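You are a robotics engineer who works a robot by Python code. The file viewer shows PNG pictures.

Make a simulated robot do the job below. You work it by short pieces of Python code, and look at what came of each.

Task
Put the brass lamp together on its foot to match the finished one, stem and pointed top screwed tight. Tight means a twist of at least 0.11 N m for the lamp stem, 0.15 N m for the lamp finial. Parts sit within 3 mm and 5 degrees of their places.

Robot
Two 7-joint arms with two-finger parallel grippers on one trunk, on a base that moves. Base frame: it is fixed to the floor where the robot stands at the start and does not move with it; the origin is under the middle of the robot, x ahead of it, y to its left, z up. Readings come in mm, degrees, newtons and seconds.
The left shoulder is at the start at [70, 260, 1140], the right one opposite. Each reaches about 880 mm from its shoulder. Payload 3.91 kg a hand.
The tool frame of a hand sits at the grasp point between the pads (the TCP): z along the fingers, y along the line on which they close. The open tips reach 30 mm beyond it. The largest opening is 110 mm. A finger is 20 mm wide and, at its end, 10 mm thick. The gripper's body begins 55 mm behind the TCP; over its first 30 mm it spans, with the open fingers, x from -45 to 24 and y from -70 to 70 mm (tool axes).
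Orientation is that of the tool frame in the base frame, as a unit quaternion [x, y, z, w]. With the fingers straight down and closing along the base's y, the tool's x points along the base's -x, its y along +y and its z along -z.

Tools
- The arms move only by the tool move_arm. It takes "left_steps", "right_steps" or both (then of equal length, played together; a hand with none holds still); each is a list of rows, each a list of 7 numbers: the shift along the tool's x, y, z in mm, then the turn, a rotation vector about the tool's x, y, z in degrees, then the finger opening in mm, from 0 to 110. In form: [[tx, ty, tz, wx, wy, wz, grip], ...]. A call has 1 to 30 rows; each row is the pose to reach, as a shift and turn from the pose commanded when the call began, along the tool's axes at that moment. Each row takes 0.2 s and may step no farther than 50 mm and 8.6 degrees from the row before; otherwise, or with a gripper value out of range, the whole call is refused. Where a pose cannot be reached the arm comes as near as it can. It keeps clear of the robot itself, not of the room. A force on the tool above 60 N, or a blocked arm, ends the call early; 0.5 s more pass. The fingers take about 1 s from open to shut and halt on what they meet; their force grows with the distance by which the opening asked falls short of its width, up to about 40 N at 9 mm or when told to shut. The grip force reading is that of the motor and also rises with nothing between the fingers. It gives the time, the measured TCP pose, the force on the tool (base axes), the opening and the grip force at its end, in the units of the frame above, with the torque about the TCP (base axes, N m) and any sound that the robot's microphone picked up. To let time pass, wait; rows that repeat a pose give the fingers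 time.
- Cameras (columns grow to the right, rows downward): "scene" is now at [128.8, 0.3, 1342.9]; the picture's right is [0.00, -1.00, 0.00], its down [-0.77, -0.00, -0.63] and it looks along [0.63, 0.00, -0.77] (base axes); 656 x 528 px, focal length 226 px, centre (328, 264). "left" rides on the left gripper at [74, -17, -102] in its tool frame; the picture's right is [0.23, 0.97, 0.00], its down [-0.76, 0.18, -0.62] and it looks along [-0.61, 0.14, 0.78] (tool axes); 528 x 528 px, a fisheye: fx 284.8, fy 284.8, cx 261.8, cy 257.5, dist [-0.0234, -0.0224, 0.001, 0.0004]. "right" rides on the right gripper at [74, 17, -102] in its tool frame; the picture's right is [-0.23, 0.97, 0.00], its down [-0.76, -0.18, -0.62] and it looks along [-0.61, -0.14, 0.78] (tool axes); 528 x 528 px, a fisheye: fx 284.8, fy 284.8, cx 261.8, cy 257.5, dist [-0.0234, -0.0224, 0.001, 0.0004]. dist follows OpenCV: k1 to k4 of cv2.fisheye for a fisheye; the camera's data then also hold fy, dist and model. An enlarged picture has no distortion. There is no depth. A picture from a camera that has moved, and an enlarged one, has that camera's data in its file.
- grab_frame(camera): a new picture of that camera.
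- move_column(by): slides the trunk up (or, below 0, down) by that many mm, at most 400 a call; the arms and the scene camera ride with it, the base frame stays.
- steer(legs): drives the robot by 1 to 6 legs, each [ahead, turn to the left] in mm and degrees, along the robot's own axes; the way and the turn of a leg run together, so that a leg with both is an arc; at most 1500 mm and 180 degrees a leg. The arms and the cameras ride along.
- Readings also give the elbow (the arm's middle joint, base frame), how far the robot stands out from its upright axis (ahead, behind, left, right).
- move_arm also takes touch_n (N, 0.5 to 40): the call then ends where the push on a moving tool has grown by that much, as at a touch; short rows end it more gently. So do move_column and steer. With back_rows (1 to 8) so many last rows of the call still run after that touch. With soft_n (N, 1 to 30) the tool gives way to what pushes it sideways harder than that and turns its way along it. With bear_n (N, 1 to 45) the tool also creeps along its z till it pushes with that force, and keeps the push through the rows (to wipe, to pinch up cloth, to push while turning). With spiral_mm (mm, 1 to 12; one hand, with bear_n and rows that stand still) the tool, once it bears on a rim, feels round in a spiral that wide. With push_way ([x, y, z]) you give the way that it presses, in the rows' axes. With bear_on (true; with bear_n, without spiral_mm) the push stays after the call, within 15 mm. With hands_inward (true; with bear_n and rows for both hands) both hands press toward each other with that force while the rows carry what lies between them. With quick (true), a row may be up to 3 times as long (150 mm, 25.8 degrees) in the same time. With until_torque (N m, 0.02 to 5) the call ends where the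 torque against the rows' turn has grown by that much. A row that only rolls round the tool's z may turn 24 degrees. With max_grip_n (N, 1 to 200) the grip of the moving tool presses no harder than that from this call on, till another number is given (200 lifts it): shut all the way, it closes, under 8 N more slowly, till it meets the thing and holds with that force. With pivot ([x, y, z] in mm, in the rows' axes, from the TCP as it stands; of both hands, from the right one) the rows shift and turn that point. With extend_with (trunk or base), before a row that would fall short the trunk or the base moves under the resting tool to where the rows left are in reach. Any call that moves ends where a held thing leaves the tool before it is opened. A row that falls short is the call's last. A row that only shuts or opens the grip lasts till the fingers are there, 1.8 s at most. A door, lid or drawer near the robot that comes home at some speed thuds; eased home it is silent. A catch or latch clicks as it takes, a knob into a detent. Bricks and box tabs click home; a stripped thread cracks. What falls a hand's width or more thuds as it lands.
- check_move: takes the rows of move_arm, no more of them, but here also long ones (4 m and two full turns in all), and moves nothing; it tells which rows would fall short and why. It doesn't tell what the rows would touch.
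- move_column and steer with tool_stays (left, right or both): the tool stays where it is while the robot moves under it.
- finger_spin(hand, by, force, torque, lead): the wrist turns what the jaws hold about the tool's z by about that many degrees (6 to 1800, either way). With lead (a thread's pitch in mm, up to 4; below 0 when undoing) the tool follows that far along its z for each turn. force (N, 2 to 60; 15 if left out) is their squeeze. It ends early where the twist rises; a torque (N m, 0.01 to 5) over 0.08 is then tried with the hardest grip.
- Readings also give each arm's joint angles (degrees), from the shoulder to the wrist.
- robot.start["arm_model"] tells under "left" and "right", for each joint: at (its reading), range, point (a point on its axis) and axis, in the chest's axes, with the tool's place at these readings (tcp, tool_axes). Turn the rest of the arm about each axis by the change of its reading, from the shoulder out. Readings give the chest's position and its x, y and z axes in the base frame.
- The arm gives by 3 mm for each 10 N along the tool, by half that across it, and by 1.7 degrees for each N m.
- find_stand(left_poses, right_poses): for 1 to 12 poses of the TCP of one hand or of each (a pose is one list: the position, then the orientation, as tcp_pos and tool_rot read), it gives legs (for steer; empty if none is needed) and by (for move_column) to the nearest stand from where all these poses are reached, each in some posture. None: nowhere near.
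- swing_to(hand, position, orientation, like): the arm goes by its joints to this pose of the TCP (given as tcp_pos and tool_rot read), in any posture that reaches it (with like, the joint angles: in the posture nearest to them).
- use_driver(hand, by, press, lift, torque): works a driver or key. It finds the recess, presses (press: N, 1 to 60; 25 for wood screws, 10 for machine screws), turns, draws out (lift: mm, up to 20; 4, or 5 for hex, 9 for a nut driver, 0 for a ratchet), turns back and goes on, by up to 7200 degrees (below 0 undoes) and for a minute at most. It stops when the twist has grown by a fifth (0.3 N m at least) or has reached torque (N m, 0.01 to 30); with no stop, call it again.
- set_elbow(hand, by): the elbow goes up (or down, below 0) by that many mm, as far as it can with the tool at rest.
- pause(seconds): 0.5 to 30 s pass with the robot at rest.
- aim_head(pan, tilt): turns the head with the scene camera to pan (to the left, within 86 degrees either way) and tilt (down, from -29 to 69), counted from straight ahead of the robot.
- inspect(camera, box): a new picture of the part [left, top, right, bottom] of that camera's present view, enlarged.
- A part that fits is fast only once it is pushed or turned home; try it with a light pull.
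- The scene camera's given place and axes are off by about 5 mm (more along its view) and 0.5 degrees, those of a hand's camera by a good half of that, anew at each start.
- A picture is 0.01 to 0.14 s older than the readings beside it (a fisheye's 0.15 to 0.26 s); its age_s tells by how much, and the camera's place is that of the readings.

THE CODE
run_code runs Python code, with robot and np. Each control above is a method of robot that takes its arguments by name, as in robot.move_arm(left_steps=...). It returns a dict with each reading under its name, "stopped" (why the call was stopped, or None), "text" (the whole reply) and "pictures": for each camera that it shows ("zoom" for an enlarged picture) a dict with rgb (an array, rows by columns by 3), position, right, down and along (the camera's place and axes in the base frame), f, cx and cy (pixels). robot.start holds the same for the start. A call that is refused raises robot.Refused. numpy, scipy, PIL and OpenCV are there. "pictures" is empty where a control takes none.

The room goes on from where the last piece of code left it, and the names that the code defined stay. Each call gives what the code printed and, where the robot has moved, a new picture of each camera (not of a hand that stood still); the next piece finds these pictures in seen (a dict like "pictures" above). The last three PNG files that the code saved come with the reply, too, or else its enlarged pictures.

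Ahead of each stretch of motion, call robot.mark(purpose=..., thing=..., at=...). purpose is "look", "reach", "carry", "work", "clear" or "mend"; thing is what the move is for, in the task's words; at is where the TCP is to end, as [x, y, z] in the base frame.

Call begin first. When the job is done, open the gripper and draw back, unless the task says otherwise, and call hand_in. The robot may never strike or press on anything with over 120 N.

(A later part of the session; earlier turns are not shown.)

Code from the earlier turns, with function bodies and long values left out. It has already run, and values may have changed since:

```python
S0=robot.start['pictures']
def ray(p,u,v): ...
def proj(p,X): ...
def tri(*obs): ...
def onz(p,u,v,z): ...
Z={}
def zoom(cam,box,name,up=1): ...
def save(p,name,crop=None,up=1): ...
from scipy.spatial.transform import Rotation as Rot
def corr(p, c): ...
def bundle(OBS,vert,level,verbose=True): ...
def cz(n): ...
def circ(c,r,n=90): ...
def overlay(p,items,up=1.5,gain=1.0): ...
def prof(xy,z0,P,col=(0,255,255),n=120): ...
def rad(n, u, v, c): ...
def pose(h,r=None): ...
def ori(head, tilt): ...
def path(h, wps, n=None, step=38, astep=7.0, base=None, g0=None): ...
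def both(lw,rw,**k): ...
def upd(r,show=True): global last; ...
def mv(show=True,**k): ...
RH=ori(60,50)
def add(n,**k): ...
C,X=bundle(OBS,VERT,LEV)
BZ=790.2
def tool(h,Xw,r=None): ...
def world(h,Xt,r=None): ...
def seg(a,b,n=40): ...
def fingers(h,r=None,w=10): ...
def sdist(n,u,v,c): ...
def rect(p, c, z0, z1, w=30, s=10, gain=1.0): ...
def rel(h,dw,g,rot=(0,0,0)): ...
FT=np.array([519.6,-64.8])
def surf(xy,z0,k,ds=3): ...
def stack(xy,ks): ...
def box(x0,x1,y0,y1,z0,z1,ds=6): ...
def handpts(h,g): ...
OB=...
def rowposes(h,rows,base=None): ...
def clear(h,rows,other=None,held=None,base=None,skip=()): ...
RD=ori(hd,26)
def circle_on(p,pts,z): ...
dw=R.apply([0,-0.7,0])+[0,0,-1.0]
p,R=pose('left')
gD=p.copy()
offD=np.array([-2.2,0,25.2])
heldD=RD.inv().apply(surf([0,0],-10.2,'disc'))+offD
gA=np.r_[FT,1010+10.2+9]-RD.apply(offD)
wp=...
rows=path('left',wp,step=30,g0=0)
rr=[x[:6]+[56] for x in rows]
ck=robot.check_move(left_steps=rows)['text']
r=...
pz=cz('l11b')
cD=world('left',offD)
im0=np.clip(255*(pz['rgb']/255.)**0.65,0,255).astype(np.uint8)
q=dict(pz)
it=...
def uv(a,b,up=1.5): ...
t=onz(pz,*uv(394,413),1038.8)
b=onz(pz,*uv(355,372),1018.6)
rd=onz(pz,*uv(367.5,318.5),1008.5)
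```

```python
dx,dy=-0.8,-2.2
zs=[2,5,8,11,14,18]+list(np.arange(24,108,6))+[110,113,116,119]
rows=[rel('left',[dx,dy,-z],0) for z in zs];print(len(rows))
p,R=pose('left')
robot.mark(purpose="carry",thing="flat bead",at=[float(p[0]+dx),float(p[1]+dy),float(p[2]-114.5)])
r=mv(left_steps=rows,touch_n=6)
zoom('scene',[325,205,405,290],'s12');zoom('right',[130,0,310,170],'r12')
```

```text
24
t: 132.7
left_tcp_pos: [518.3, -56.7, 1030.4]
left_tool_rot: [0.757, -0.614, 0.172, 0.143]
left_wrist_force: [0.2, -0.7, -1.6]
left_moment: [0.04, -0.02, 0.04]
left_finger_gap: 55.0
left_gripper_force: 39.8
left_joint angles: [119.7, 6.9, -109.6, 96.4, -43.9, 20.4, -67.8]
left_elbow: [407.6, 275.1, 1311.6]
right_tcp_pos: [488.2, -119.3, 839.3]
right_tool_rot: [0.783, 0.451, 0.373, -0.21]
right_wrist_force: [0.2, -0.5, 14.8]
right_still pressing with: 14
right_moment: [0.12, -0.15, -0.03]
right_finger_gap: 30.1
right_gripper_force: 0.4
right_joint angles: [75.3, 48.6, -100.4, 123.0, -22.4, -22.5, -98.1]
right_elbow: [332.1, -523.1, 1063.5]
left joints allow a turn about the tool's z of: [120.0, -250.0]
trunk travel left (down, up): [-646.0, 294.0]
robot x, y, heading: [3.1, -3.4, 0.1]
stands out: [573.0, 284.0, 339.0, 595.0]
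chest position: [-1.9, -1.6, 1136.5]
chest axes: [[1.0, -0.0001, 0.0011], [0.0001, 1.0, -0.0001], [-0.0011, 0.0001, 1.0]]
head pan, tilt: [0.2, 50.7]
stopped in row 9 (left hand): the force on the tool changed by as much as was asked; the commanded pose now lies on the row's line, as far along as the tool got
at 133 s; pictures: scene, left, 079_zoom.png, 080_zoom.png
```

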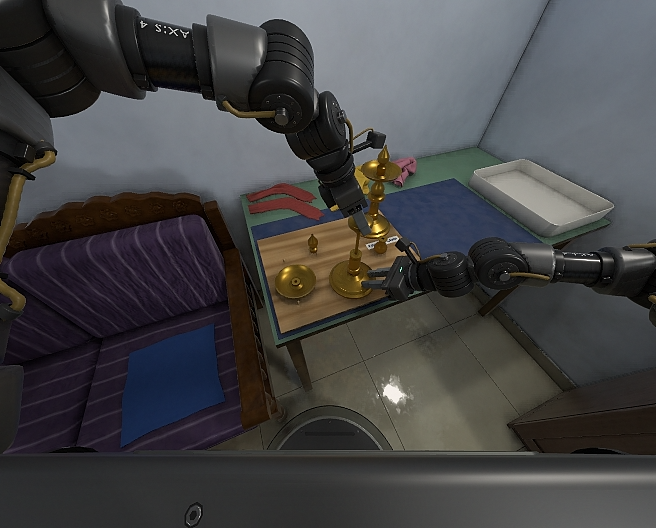

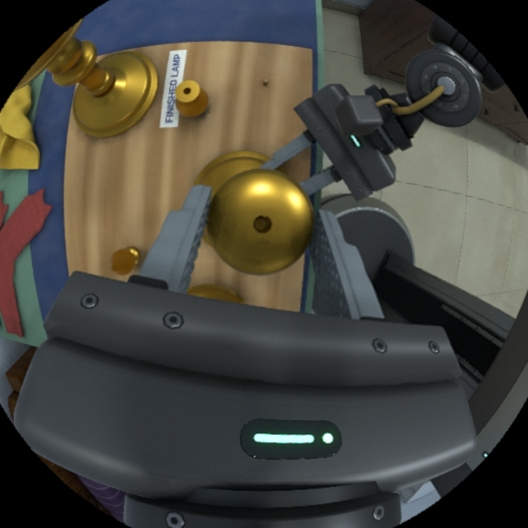

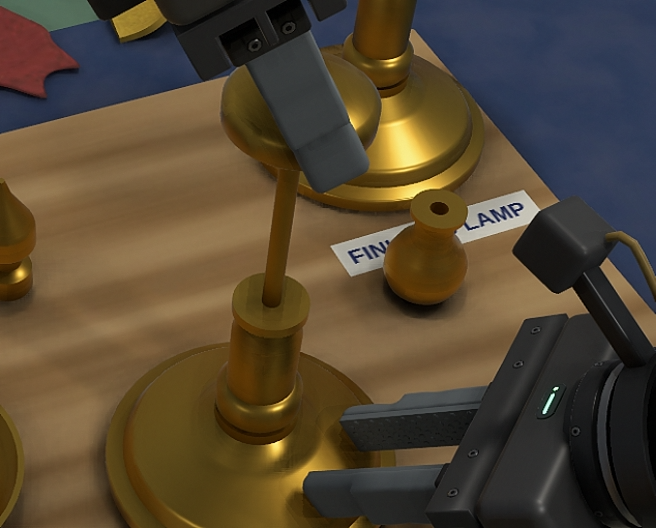

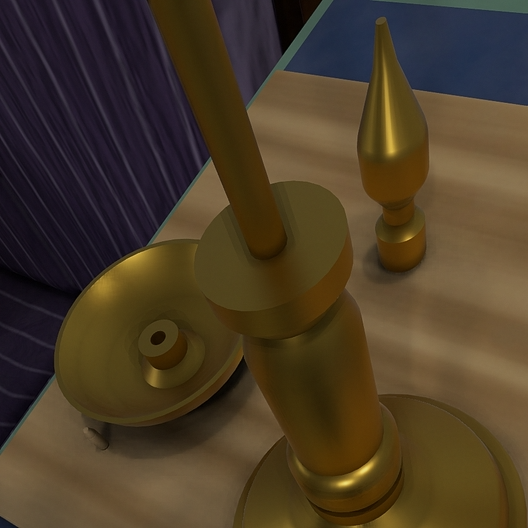

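```python
zoom('left',[243,203,283,243],'l12b')
pz=cz('l12b');print(tool('left',Z['l12b']['position']).round(2))
im0=np.clip(255*(pz['rgb']/255.)**0.55,0,255).astype(np.uint8)
save(im0,'o1',crop=(164,174,364,374),up=5)
save(rect(cz('s12'),FT,900,1040,w=40,s=7),'o2')
print(Z['l12b']['position'],Z['l11b']['position'])
```

```text
[  74.72  -16.57 -102.35]
[ 539.8  -75.3 1155. ] [ 542.1  -72.4 1175.7]
at 133 s; pictures: o1.png, o2.png
```

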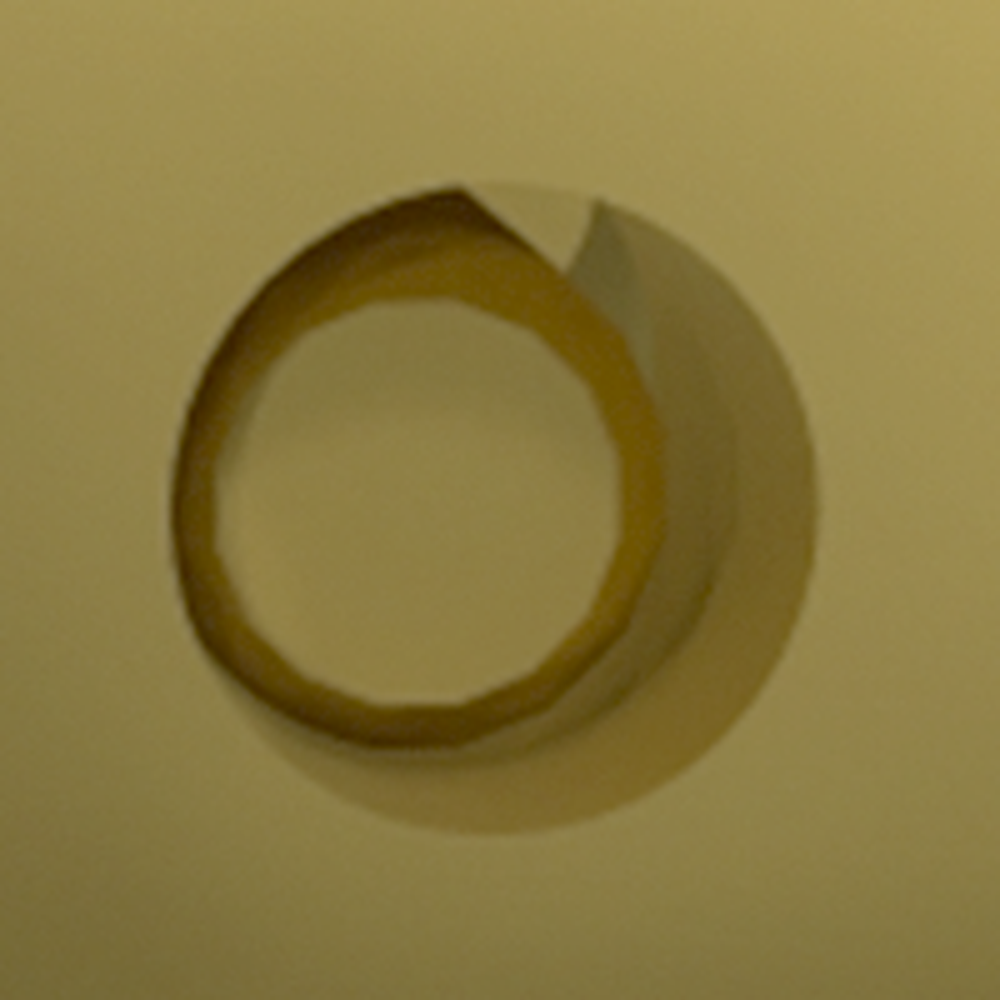

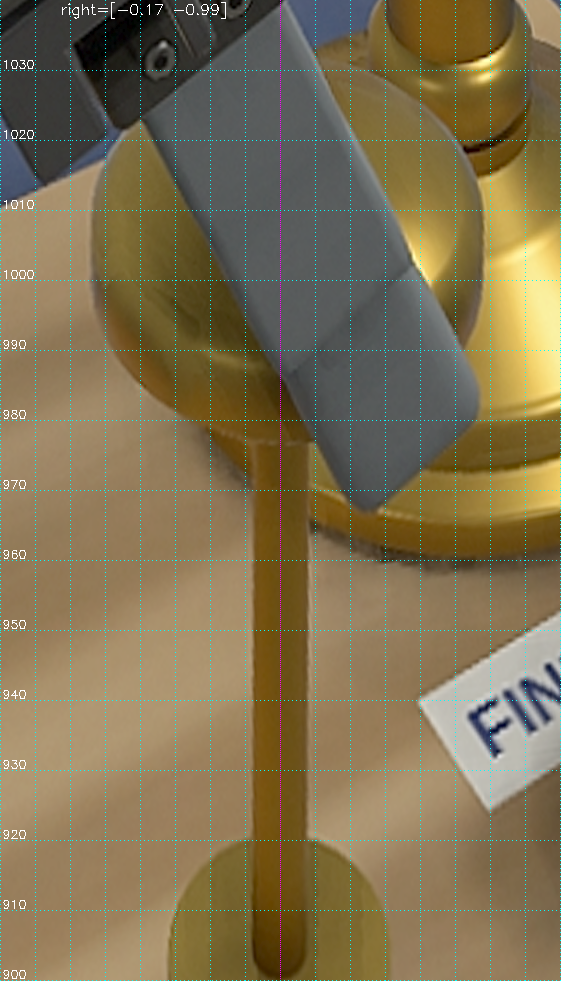

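```python
f=lambda a,b:((a+0.5)/5-0.5+164,(b+0.5)/5-0.5+174)
t=onz(pz,*f(495,508),1017.6);rd=onz(pz,*f(418,503),1010)
print(t,rd,(rd-t)[:2].round(2))
print(circle_on(pz,[f(171,508),f(819,505),f(495,181),f(495,835)],1017.6),circle_on(pz,[f(215,503),f(622,503),f(418,298),f(418,707)],1010))
```

```text
[ 520.4  -66.  1017.6] [ 520.3  -65.1 1010. ] [-0.1  0.9]
(array([520.33, -66.01]), 4.55) (array([520.34, -65.13]), 2.99)
at 133 s; pictures: none, as the robot has not moved
```

```python
dx,dy=-0.1,0.9
zs=[-0.5,1.5,4,8]+list(np.arange(13,86,5.5))+[88,91,94,97]
rows=[rel('left',[dx,dy,-z],0) for z in zs];print(len(rows))
r=mv(left_steps=rows,touch_n=6)
zoom('scene',[325,205,405,290],'s13');zoom('right',[130,0,310,170],'r13')
```

```text
22
t: 138.1
left_tcp_pos: [517.8, -57.4, 938.9]
left_tool_rot: [0.757, -0.614, 0.172, 0.143]
left_wrist_force: [0.1, -0.3, -1.2]
left_moment: [0.0, -0.06, -0.01]
left_finger_gap: 55.0
left_gripper_force: 40.0
left_joint angles: [110.2, 6.0, -113.3, 97.7, -40.9, 10.2, -70.8]
left_elbow: [430.3, 271.8, 1253.5]
right_tcp_pos: [488.3, -119.3, 839.3]
right_tool_rot: [0.782, 0.453, 0.373, -0.211]
right_wrist_force: [-0.6, -0.8, 13.8]
right_still pressing with: 14
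right_moment: [0.19, -0.19, -0.03]
right_finger_gap: 30.1
right_gripper_force: 0.8
right_joint angles: [75.3, 48.6, -100.4, 123.0, -22.4, -22.5, -98.1]
right_elbow: [332.1, -523.1, 1063.5]
left joints allow a turn about the tool's z of: [110.0, -250.0]
trunk travel left (down, up): [-646.0, 294.0]
robot x, y, heading: [3.1, -3.4, 0.1]
stands out: [573.0, 284.0, 336.0, 595.0]
chest position: [-1.8, -1.5, 1136.6]
chest axes: [[1.0, -0.0001, 0.001], [0.0001, 1.0, -0.0001], [-0.001, 0.0001, 1.0]]
head pan, tilt: [0.2, 50.7]
stopped in row 22 (left hand): the force on the tool changed by as much as was asked; the commanded pose now lies on the row's line, as far along as the tool got
at 138 s; pictures: scene, left, 084_zoom.png, 085_zoom.png
```

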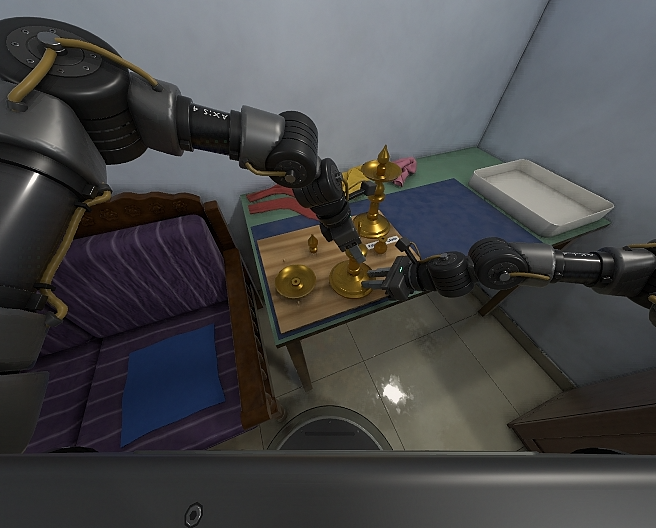

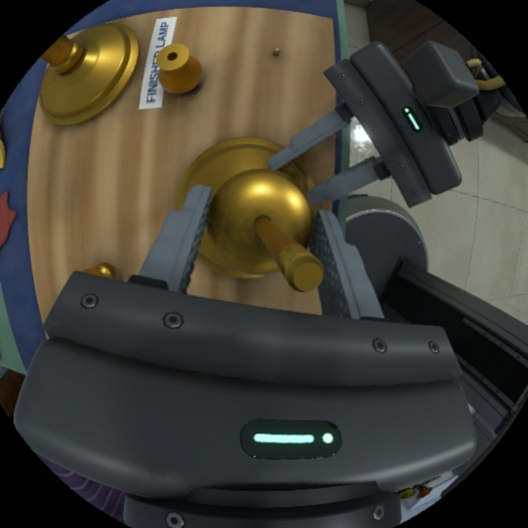

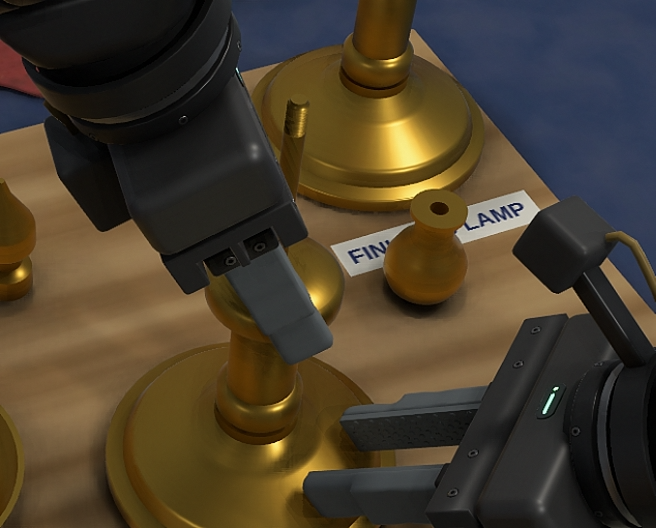

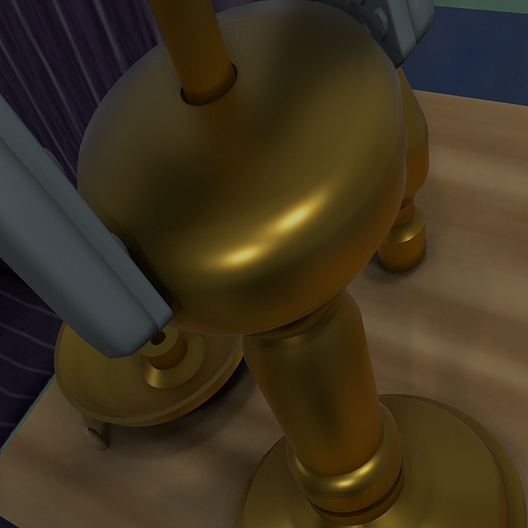

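```python
OB['lamp']=stack(FT,['foot','stem','disc'])
VC=np.r_[X['vase'][:2],BZ+19.5];offV=np.array([0,0,21.])
for hd in (75,90,105,120):
    for tl in (14,20,26):
        RV=ori(hd,tl);gV=VC-RV.apply(offV)
        c=clear('right',[[0,0,0,0,0,0,56]],base=(gV,RV));c2=clear('right',[[0,0,-z,0,0,0,56] for z in (20,40,60)],base=(gV,RV))
        print(hd,tl,{k:c[k][:2] for k in('finished','lamp','board')},{k:c2[k][:2] for k in('finished','lamp')})
```

```text
75 14 {'finished': (9.0, 'fing'), 'lamp': (40.6, 'fing'), 'board': (8.3, 'fing')} {'finished': (11.4, 'cam'), 'lamp': (49.3, 'fing')}
75 20 {'finished': (9.6, 'fing'), 'lamp': (40.5, 'fing'), 'board': (7.6, 'fing')} {'finished': (11.5, 'cam'), 'lamp': (50.3, 'fing')}
75 26 {'finished': (10.5, 'fing'), 'lamp': (40.6, 'fing'), 'board': (7.0, 'fing')} {'finished': (14.7, 'cam'), 'lamp': (51.2, 'fing')}
90 14 {'finished': (9.1, 'fing'), 'lamp': (44.6, 'fing'), 'board': (8.3, 'fing')} {'finished': (0.5, 'body'), 'lamp': (53.9, 'fing')}
90 20 {'finished': (9.4, 'fing'), 'lamp': (44.3, 'fing'), 'board': (7.6, 'fing')} {'finished': (11.6, 'body'), 'lamp': (55.2, 'fing')}
90 26 {'finished': (9.3, 'fing'), 'lamp': (44.2, 'fing'), 'board': (7.0, 'fing')} {'finished': (19.6, 'cam'), 'lamp': (56.4, 'fing')}
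105 14 {'finished': (1.3, 'wrist'), 'lamp': (51.6, 'fing'), 'board': (8.3, 'fing')} {'finished': (0.2, 'body'), 'lamp': (61.0, 'fing')}
105 20 {'finished': (7.0, 'wrist'), 'lamp': (51.2, 'fing'), 'board': (7.6, 'fing')} {'finished': (0.8, 'body'), 'lamp': (62.5, 'fing')}
105 26 {'finished': (8.5, 'fing'), 'lamp': (51.0, 'fing'), 'board': (7.0, 'fing')} {'finished': (6.3, 'body'), 'lamp': (63.9, 'fing')}
120 14 {'finished': (1.4, 'wrist'), 'lamp': (56.2, 'cam'), 'board': (8.3, 'fing')} {'finished': (1.0, 'body'), 'lamp': (69.6, 'cam')}
120 20 {'finished': (1.6, 'wrist'), 'lamp': (60.3, 'fing'), 'board': (7.6, 'fing')} {'finished': (0.9, 'body'), 'lamp': (71.4, 'fing')}
120 26 {'finished': (1.2, 'wrist'), 'lamp': (60.0, 'fing'), 'board': (7.0, 'fing')} {'finished': (0.6, 'body'), 'lamp': (72.9, 'fing')}
at 138 s; pictures: none, as the robot has not moved
```

```python
RV=ori(62,46);gV=VC-RV.apply(offV);zV=RV.apply([0,0,1])
pr,Rr=pose('right');pl,Rl=pose('left')
DS=np.r_[X['dish'][:2],BZ+16.2];RS=ori(-85,0)
preV=gV-36*zV
rw=[(pr+[-3,-8,18],RH,36),([535,-175,868],RH,52),(preV,RV,58)]
zl=Rl.apply([0,0,1])
lw=[(pl-25*zl,Rl,68),(pl-60*zl+[0,14,0],RD,60),([503,70,960],ori(-83,12),42),([DS[0],DS[1],890],RS,34),([DS[0],DS[1],856],RS,33)]
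m=both(lw,rw,step=26,gl=68)
m['left_steps']=[[0,0,0,0,0,0,66]]+m['left_steps'];m['right_steps']=[[0,0,0,0,0,0,30]]+m['right_steps']
print(len(m['left_steps']))
print('L',clear('left',m['left_steps'],other=m['right_steps']));print('R',clear('right',m['right_steps'][2:],other=m['left_steps'][2:]))
print('grasp',clear('right',[[0,0,-z,0,0,0,56] for z in (0,10,20)],base=(gV,RV)))
print(robot.check_move(**m)['text'])
```

```text
14
L {'finished': (133.6, 'body', 0), 'lamp': (5.8, 'fing', 0), 'vase': (122.1, 'fing', 0), 'dish': (20.4, 'fing', 13), 'fin': (80.0, 'body', 13), 'hand': (52.9, 'fing', 0), 'board': (35.8, 'fing', 13)}
R {'finished': (46.1, 'fing', 11), 'lamp': (21.2, 'fing', 0), 'vase': (9.7, 'fing', 9), 'dish': (134.5, 'fing', 0), 'fin': (187.3, 'fing', 0), 'hand': (69.7, 'cam', 0), 'board': (31.1, 'fing', 11)}
grasp {'finished': (14.8, 'fing', 0), 'lamp': (40.5, 'fing', 0), 'vase': (8.0, 'fing', 0), 'dish': (193.1, 'fing', 0), 'fin': (171.5, 'fing', 0), 'hand': (96.0, 'body', 0), 'board': (6.1, 'fing', 0)}
every row is in reach
at 138 s; pictures: scene
```

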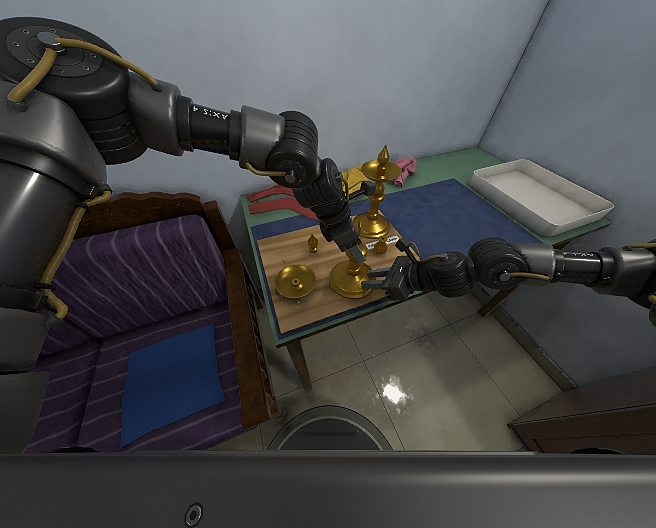

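```python
robot.mark(purpose="clear",thing="flat bead",at=[float(a) for a in pl])
r=mv(left_steps=[[0,0,0,0,0,0,68]],show=False);print(r['stopped'],r['left_finger_gap'])
pl,Rl=pose('left');pr,Rr=pose('right')
rw=[(pr+[-3,-10,22],RH,40),([545,-192,872],RH,58),(preV+[0,0,3],RV,58)]
lw=[(pl-25*zl,Rl,68),(pl-60*zl+[0,14,0],RD,64),([503,70,960],ori(-83,12),42),([DS[0],DS[1],890],RS,33),([DS[0],DS[1],856],RS,33)]
m=both(lw,rw,step=24,gl=68)
print('L',clear('left',m['left_steps'],other=m['right_steps']));print('R',clear('right',m['right_steps'][1:],other=m['left_steps'][1:]))
robot.mark(purpose="reach",thing="vase bead (right hand) and dish (left hand)",at=[float(a) for a in preV])
r=mv(**m)
zoom('right',[190,100,350,260],'r14');zoom('left',[170,100,360,290],'l14')
print(proj(cz('r14'),X['vase']),proj(cz('l14'),X['dish']))
```

```text
None 68.3
L {'finished': (137.1, 'body', 0), 'lamp': (7.2, 'fing', 0), 'vase': (131.5, 'fing', 0), 'dish': (20.4, 'fing', 13), 'fin': (80.0, 'body', 13), 'hand': (58.3, 'fing', 0), 'board': (35.8, 'fing', 13)}
R {'finished': (48.0, 'fing', 12), 'lamp': (23.4, 'fing', 0), 'vase': (11.6, 'fing', 10), 'dish': (134.2, 'fing', 0), 'fin': (187.0, 'fing', 0), 'hand': (70.2, 'cam', 0), 'board': (34.1, 'fing', 12)}
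t: 142.9
left_tcp_pos: [500.3, 97.9, 856.4]
left_tool_rot: [0.741, -0.672, -0.001, 0.002]
left_wrist_force: [0.2, -0.5, -0.6]
left_moment: [0.02, 0.02, 0.0]
left_finger_gap: 33.3
left_gripper_force: 0.1
left_joint angles: [110.1, 8.1, -126.3, 102.7, -53.4, 12.8, -82.2]
left_elbow: [431.4, 289.9, 1251.3]
right_tcp_pos: [611.8, -197.7, 845.4]
right_tool_rot: [0.79, 0.476, 0.33, -0.201]
right_wrist_force: [0.0, 0.7, 0.3]
right_moment: [0.04, 0.0, 0.02]
right_finger_gap: 58.0
right_gripper_force: 0.0
right_joint angles: [82.8, 46.3, -100.0, 95.0, -31.3, 5.6, -104.2]
right_elbow: [350.9, -513.8, 1094.7]
left joints allow a turn about the tool's z of: [90.0, -260.0]
right joints allow a turn about the tool's z of: [290.0, -80.0]
trunk travel left (down, up): [-646.0, 294.0]
robot x, y, heading: [3.1, -3.4, 0.1]
stands out: [660.0, 284.0, 358.0, 588.0]
chest position: [-0.2, 0.8, 1136.6]
chest axes: [[1.0, 0.0, -0.0002], [0.0, 1.0, 0.0001], [0.0002, -0.0001, 1.0]]
head pan, tilt: [0.2, 50.7]
[[194.7566617  240.35074908]] [[260.65148207 298.98160644]]
at 143 s; pictures: scene, right, left, 091_zoom.png, 092_zoom.png
```

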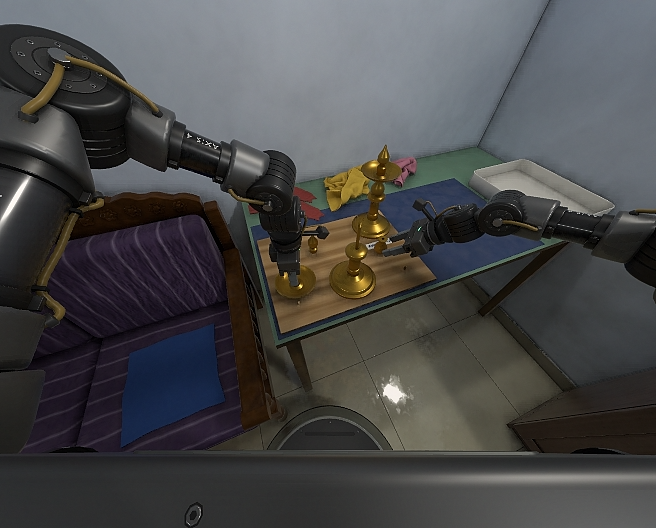

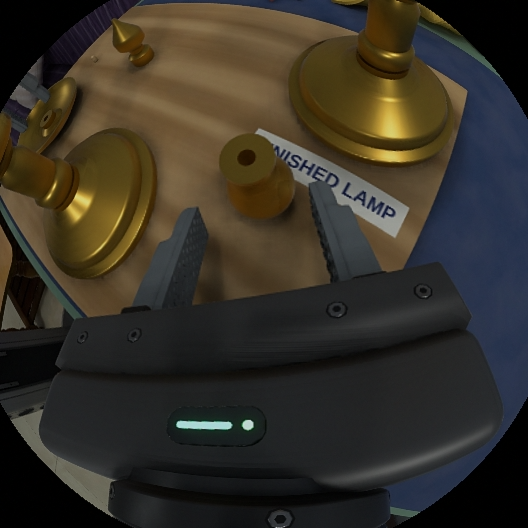

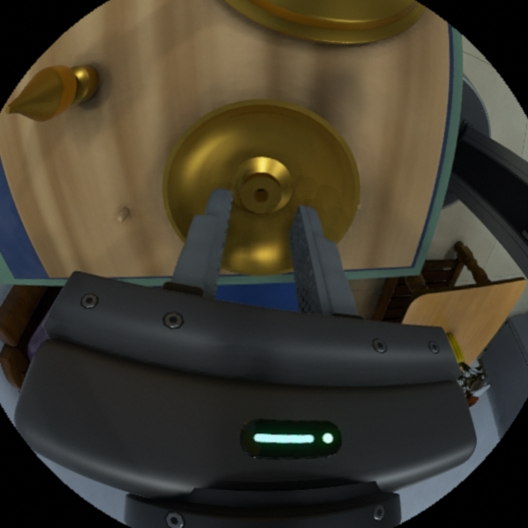

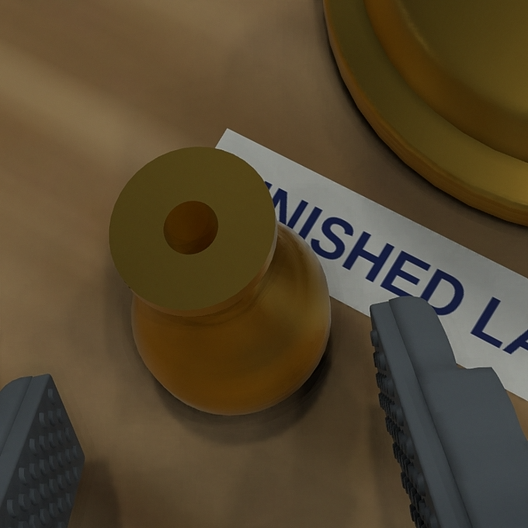

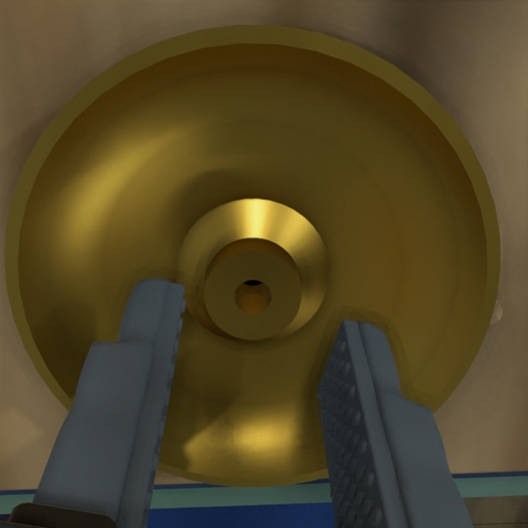

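```python
def camtool(p,h):
    # pose of the tool that belongs to this picture (nominal mount)
    s=-1 if h=='left' else 1
    M=np.stack([p['right'],p['down'],p['along']],1)
    p0,R0=pose(h,robot.start);q=S0[h];M0=np.stack([q['right'],q['down'],q['along']],1)
    Mt=R0.inv().as_matrix()@M0
    R=Rot.from_matrix(M@np.linalg.inv(Mt));return np.array(p['position'])-R.apply([74,s*17,-102]),R
for h,n in (('right','r14'),('left','l14')):
    a=camtool(Z[n],h);print(h,a[0].round(1),pose(h)[0],np.degrees((a[1]*pose(h)[1].inv()).as_rotvec()).round(2))
Vn=onz(cz('r14'),191,227.5,845.9);Sn=onz(cz('l14'),252.7,297.5,806.4);print(Vn,Sn)
print('vase flange',circle_on(cz('r14'),[(109.5,233),(276.5,222),(192,146.5),(196,311)],845.9),'label',onz(cz('r14'),227.5,128.5,BZ),X['lab1'])
print('boss',circle_on(cz('l14'),[(204,295),(301,295),(253,340),(253,249)],806.4))
save(np.hstack([overlay(cz('r14'),prof(Vn,BZ,[(21,16),(21.2,19),(20.5,23),(13.7,55.7)]),gain=1.5),overlay(cz('l14'),prof(Sn,BZ,[(12,16.2),(12,8.5),(20,4),(58,22)]),gain=1.3)]),'o1')
zoom('scene',[360,225,410,265],'s14')
save(rect(cz('s14'),Vn,770,870,s=8),'o2')
```

```text
right [ 611.3 -197.4  845.6] [ 611.8 -197.7  845.4] [0.11 0.21 0.17]
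left [501.6  99.  856. ] [500.3  97.9 856.4] [-0.08 -0.04 -0.16]
[ 633.2 -159.2  845.9] [502.7  97.9 806.4]
vase flange (array([ 633.23, -159.27]), 14.18) label [ 661.8 -115.3  790.2] [ 661.21677044 -117.67696403  790.23947273]
boss (array([502.86,  97.66]), 12.01)
at 143 s; pictures: o1.png, o2.png
```

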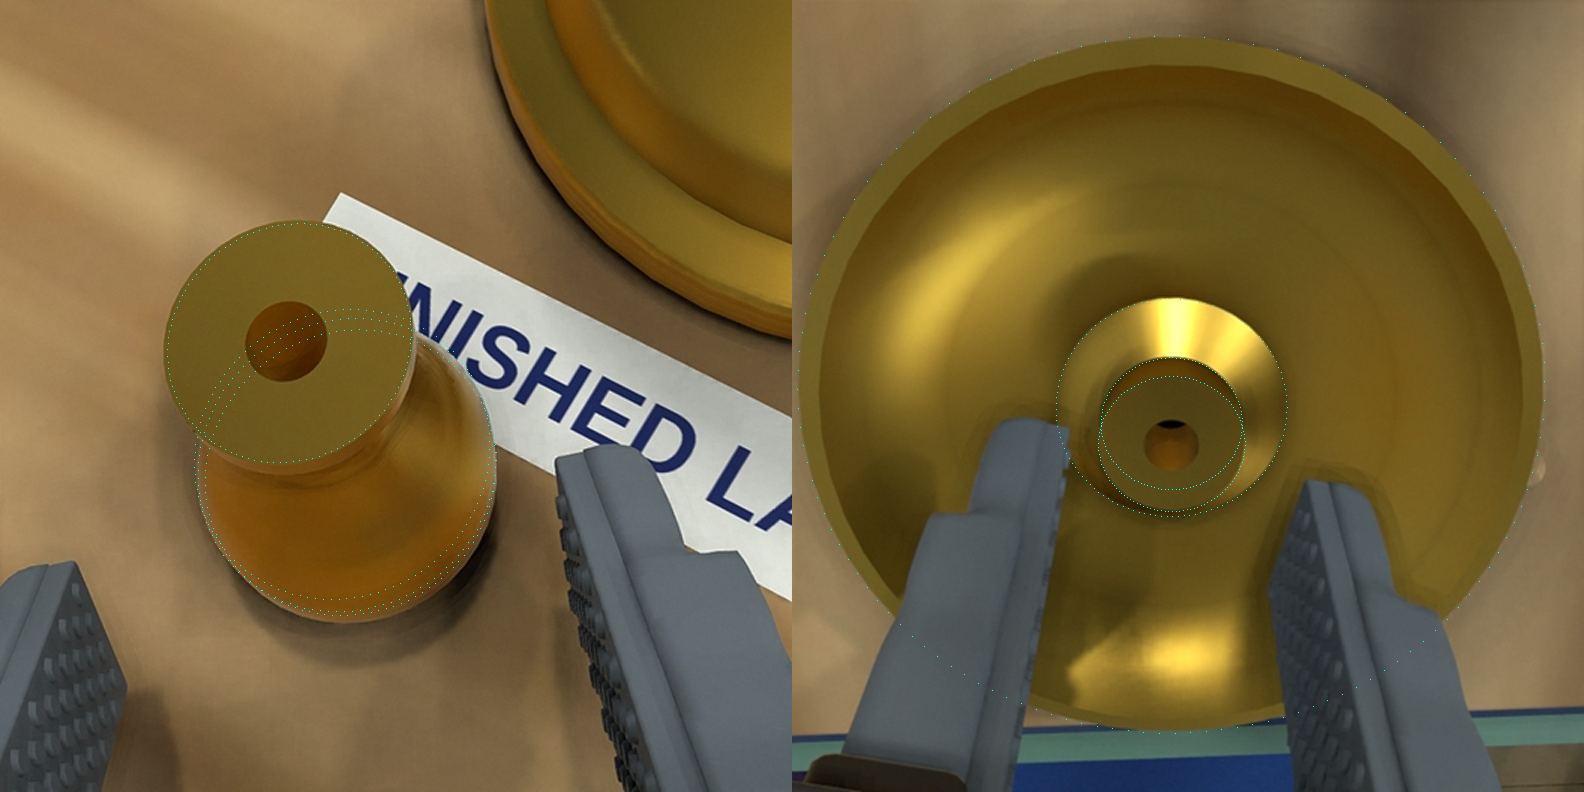

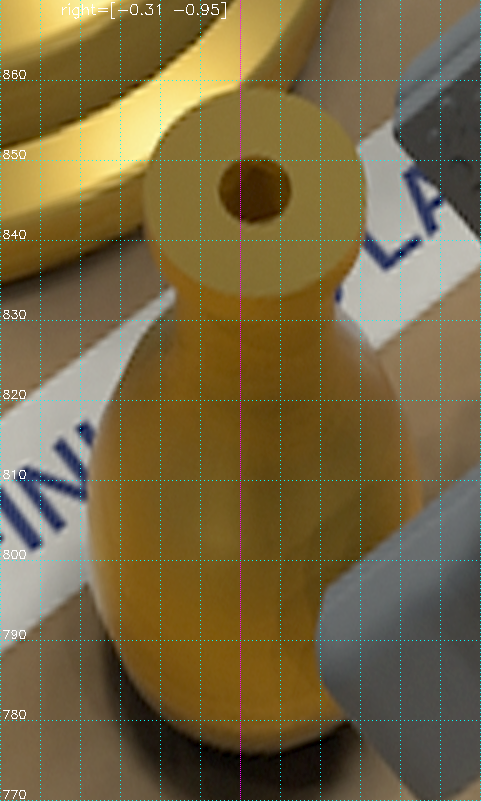

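```python
def intool(n,h,Xw):
    p,R=camtool(Z[n],h);return R.inv().apply(np.array(Xw)-p)
offV=np.array([-1.5,0,20.5])
sR=intool('r14','right',[Vn[0],Vn[1],BZ+17.5])-offV
sL=intool('l14','left',Sn)-[0,0,23.4]
print(sR.round(1),sL.round(1))
fr=[0.12,0.28,0.45,0.6,0.74,0.86,0.95,1.0]
lat=[0.35,0.7,0.9,1,1,1,1,1]
rs=[[float(sR[0]*b),float(sR[1]*b),float(sR[2]*a),0,0,0,58-5*a] for a,b in zip(fr,lat)]
ls=[[float(sL[0]*b),float(sL[1]*b),float(sL[2]*a),0,0,0,33] for a,b in zip(fr,lat)]
robot.mark(purpose="reach",thing="vase bead (right hand) and dish (left hand)",at=[float(a) for a in world('right',sR)])
r=mv(left_steps=ls,right_steps=rs,touch_n=6)
zoom('right',[170,130,350,300],'r15');zoom('left',[190,150,340,300],'l15')
```

```text
[ 5.3  2.  37.4] [ 1.1 -1.2 26.2]
t: 145.2
left_tcp_pos: [501.4, 96.7, 829.9]
left_tool_rot: [0.741, -0.672, -0.001, 0.002]
left_wrist_force: [0.1, 0.1, 0.9]
left_moment: [0.0, -0.07, 0.03]
left_finger_gap: 33.4
left_gripper_force: 0.1
left_joint angles: [107.6, 6.9, -128.4, 101.1, -51.4, 10.9, -82.6]
left_elbow: [434.5, 282.3, 1230.8]
right_tcp_pos: [627.6, -171.1, 821.8]
right_tool_rot: [0.79, 0.477, 0.327, -0.202]
right_wrist_force: [-0.3, -0.3, 0.3]
right_moment: [-0.02, 0.0, -0.02]
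right_finger_gap: 52.9
right_gripper_force: 0.1
right_joint angles: [80.5, 41.3, -100.1, 89.8, -29.8, 5.1, -104.8]
right_elbow: [366.2, -487.6, 1078.6]
left joints allow a turn about the tool's z of: [90.0, -260.0]
right joints allow a turn about the tool's z of: [300.0, -80.0]
trunk travel left (down, up): [-646.0, 294.0]
robot x, y, heading: [3.1, -3.4, 0.1]
stands out: [673.0, 284.0, 350.0, 563.0]
chest position: [-1.3, -1.2, 1134.8]
chest axes: [[1.0, 0.0, -0.0002], [0.0, 1.0, 0.0001], [0.0002, -0.0001, 1.0]]
head pan, tilt: [0.2, 50.7]
at 145 s; pictures: scene, right, left, 096_zoom.png, 097_zoom.png
```

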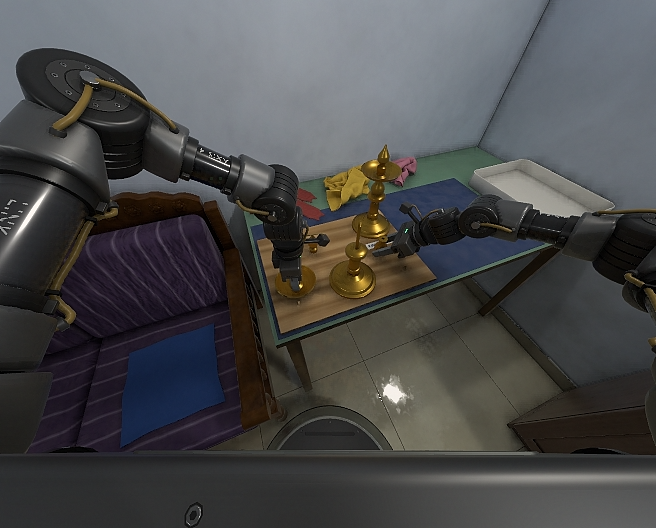

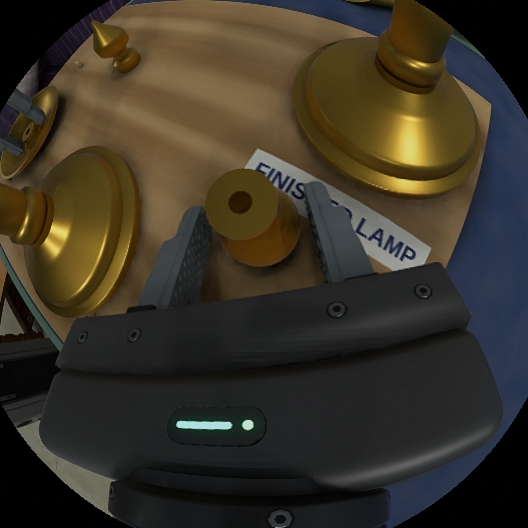

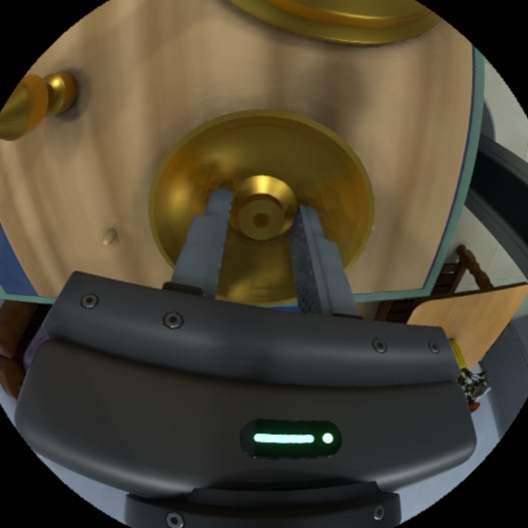

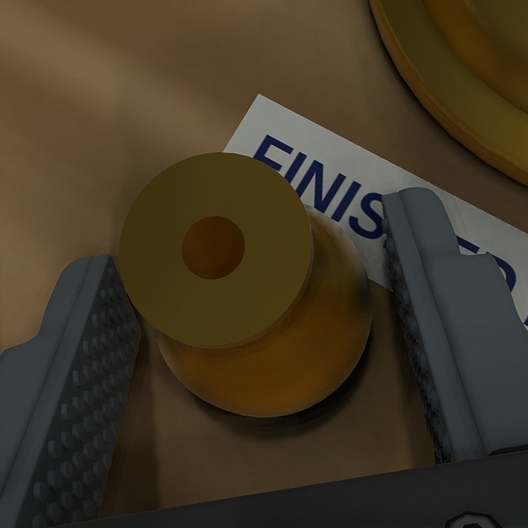

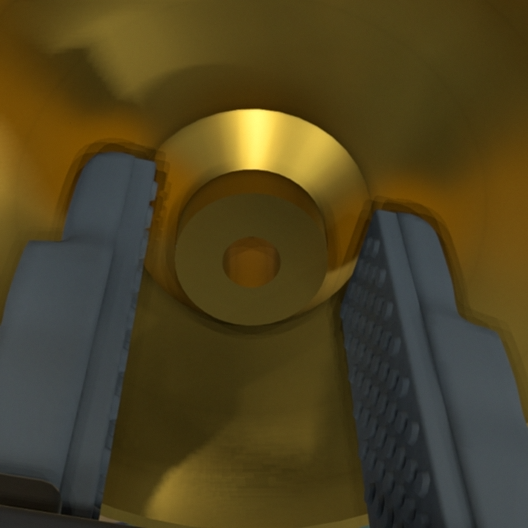

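```python
Vn=onz(cz('r15'),213,247.5,845.9);Sn=onz(cz('l15'),251.3,262,806.4)
oV=intool('r15','right',[Vn[0],Vn[1],BZ+17.5]);oS=intool('l15','left',Sn)
print(Vn,oV.round(1),circle_on(cz('r15'),[(119.5,252),(313,243),(215,152),(215,349)],845.9))
print(Sn,oS.round(1),circle_on(cz('l15'),[(175,258),(327.5,258),(251,325.5),(251,193.5)],806.4))
OB.pop('vase')
p,R=pose('right');gV=p.copy()
heldV=RV.inv().apply(surf([0,0],-17.5,'vase'))+oV
gA=np.r_[FT,1010+17.5+9]-RV.apply(oV*[1,0,1])
wp=[(gV+[0,0,18],RV,0),(gV+[-22,-12,55],RV,0),(gV+[-58,-6,150],RV,0),([538,-138,1055],RV,0),([520,-98,1061],RV,0),(gA,RV,0)]
rowsV=path('right',wp,step=28,g0=0)
print(len(rowsV),gA,clear('right',[x[:6]+[42] for x in rowsV],held=heldV));print(robot.check_move(right_steps=rowsV)['text'])
print('seat',clear('right',[[0,0,0,0,0,0,54]],base=(gA-[0,0,95],RV)))
```

```text
[ 632.6 -160.1  845.9] [-1.1 -0.2 20.2] (array([ 632.56, -160.34]), 14.21)
[503.   96.6 806.4] [ 0.5 -0.9 22.6] (array([502.92,  96.74]), 11.84)
14 [ 513.13097484  -76.96646683 1051.26972859] {'finished': (22.9, 'fing', 0), 'lamp': (9.1, 'held', 13), 'dish': (196.8, 'fing', 0), 'fin': (169.8, 'fing', 0), 'hand': (70.5, 'held', 13), 'board': (13.7, 'held', 0)}
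every row is in reach
seat {'finished': (125.7, 'body', 0), 'lamp': (9.2, 'fing', 0), 'dish': (144.8, 'fing', 0), 'fin': (161.8, 'fing', 0), 'hand': (30.6, 'fing', 0), 'board': (138.0, 'fing', 0)}
at 145 s; pictures: scene
```

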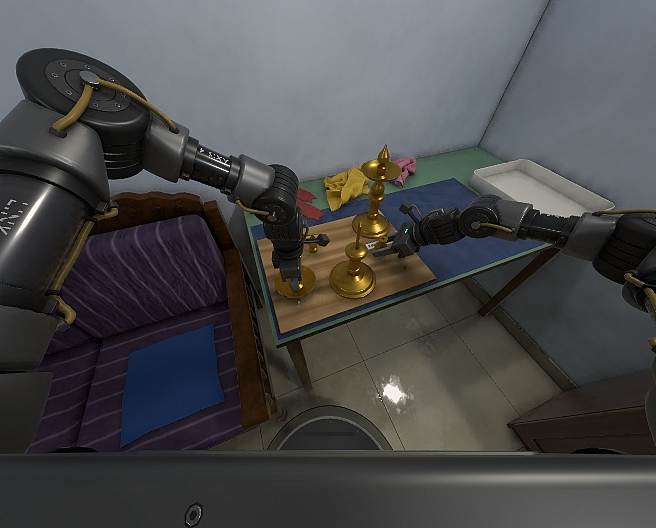

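```python
robot.mark(purpose="reach",thing="vase bead",at=[float(a) for a in gV])
r=mv(right_steps=[[0,0,0,0,0,0,0]],show=False);print(r['stopped'],r['right_finger_gap'],r['right_gripper_force'],r['right_wrist_force'],r['right_tcp_pos'])
if r['right_finger_gap']>36:
    robot.mark(purpose="carry",thing="vase bead",at=[float(a) for a in gA])
    r=mv(right_steps=rowsV)
    zoom('right',[170,140,360,310],'r16');zoom('scene',[325,180,405,265],'s16')
```

```text
None 40.9 39.2 [1.0, -0.3, 0.4] [627.8, -171.9, 822.8]
t: 149.4
left_tcp_pos: [501.5, 96.7, 829.8]
left_tool_rot: [0.74, -0.672, -0.001, 0.003]
left_wrist_force: [0.2, 0.8, 0.5]
left_moment: [0.0, 0.0, 0.01]
left_finger_gap: 33.3
left_gripper_force: 0.0
left_joint angles: [107.7, 6.9, -128.3, 101.2, -51.4, 11.0, -82.6]
left_elbow: [436.5, 280.4, 1232.2]
right_tcp_pos: [514.1, -76.7, 1051.5]
right_tool_rot: [0.79, 0.474, 0.334, -0.201]
right_wrist_force: [0.0, -0.4, -2.4]
right_moment: [-0.06, 0.04, 0.02]
right_finger_gap: 40.9
right_gripper_force: 40.0
right_joint angles: [106.6, 39.0, -90.4, 122.3, -49.4, -3.0, -63.7]
right_elbow: [368.8, -473.6, 1223.8]
right joints allow a turn about the tool's z of: [230.0, -110.0]
trunk travel left (down, up): [-646.0, 294.0]
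robot x, y, heading: [3.1, -3.4, 0.1]
stands out: [560.0, 284.0, 351.0, 539.0]
chest position: [1.1, 0.3, 1134.4]
chest axes: [[1.0, -0.0001, -0.0006], [0.0001, 1.0, 0.0001], [0.0006, -0.0001, 1.0]]
head pan, tilt: [0.2, 50.7]
at 149 s; pictures: scene, right, 103_zoom.png, 104_zoom.png
```

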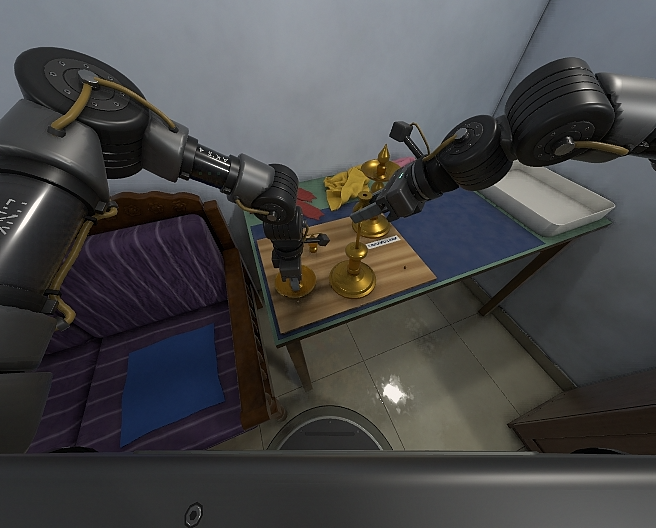

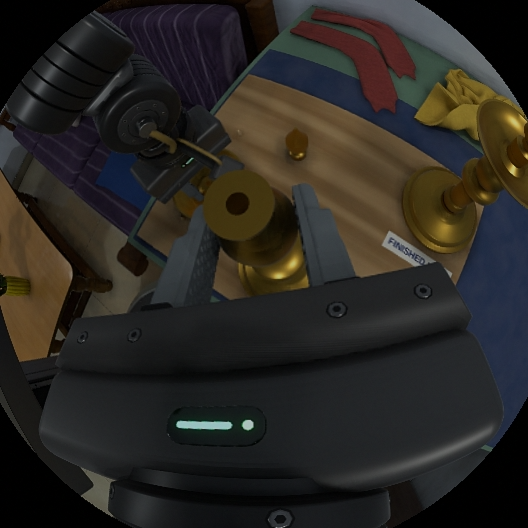

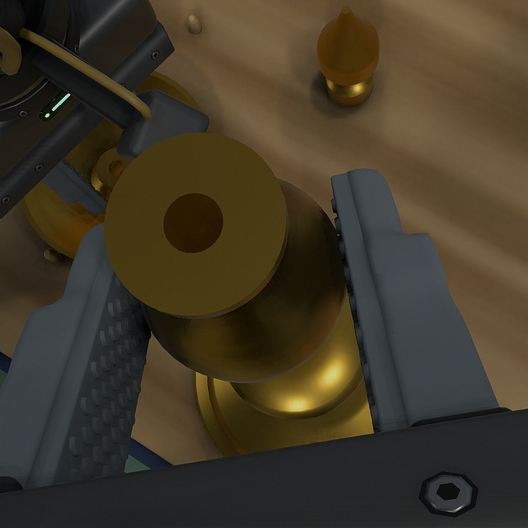

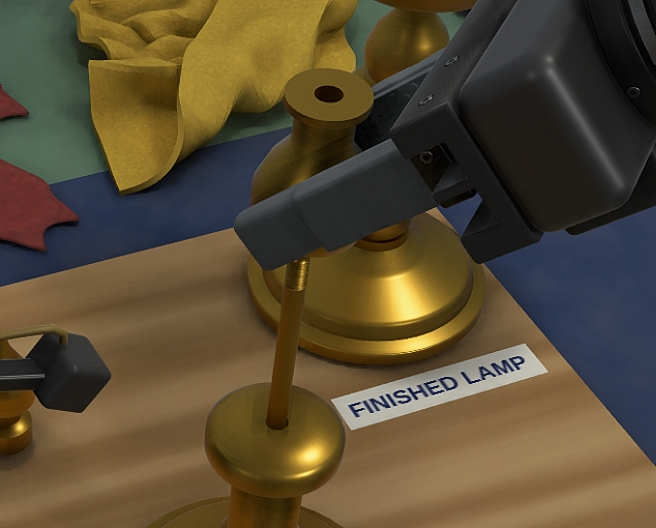

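```python
pz=cz('r16');pt,Rt=camtool(Z['r16'],'right');cV=Rt.apply(oV)+pt;print('vase belly by tool',cV.round(1))
zt=cV[2]+38.2
Vt=onz(pz,193.5,222.5,zt);print('top hole',Vt,circle_on(pz,[(105,228),(286.5,216),(196,132.5),(196,316.5)],zt))
print('scene top hole',onz(cz('s16'),328.5,93.5,zt))
it=prof(Vt,zt-55.7,[(20.9,17.5),(20.3,13),(18.3,8),(14.1,55.7)])+prof(FT,904,[(28.1,13),(28.1,8)],col=(255,0,255))+prof(FT,BZ,[(67.8,8),(59.5,10)],col=(0,255,0),n=200)
save(overlay(pz,it,up=2.4,gain=1.7),'o1')
save(rect(cz('s16'),FT,895,1095,w=35,s=6),'o2')
```

```text
vase belly by tool [ 518.3  -65.2 1037. ]
top hole [ 517.   -65.2 1075.2] (array([516.96, -65.28]), 13.99)
scene top hole [ 518.2  -67.2 1075.2]
at 149 s; pictures: o1.png, o2.png
```

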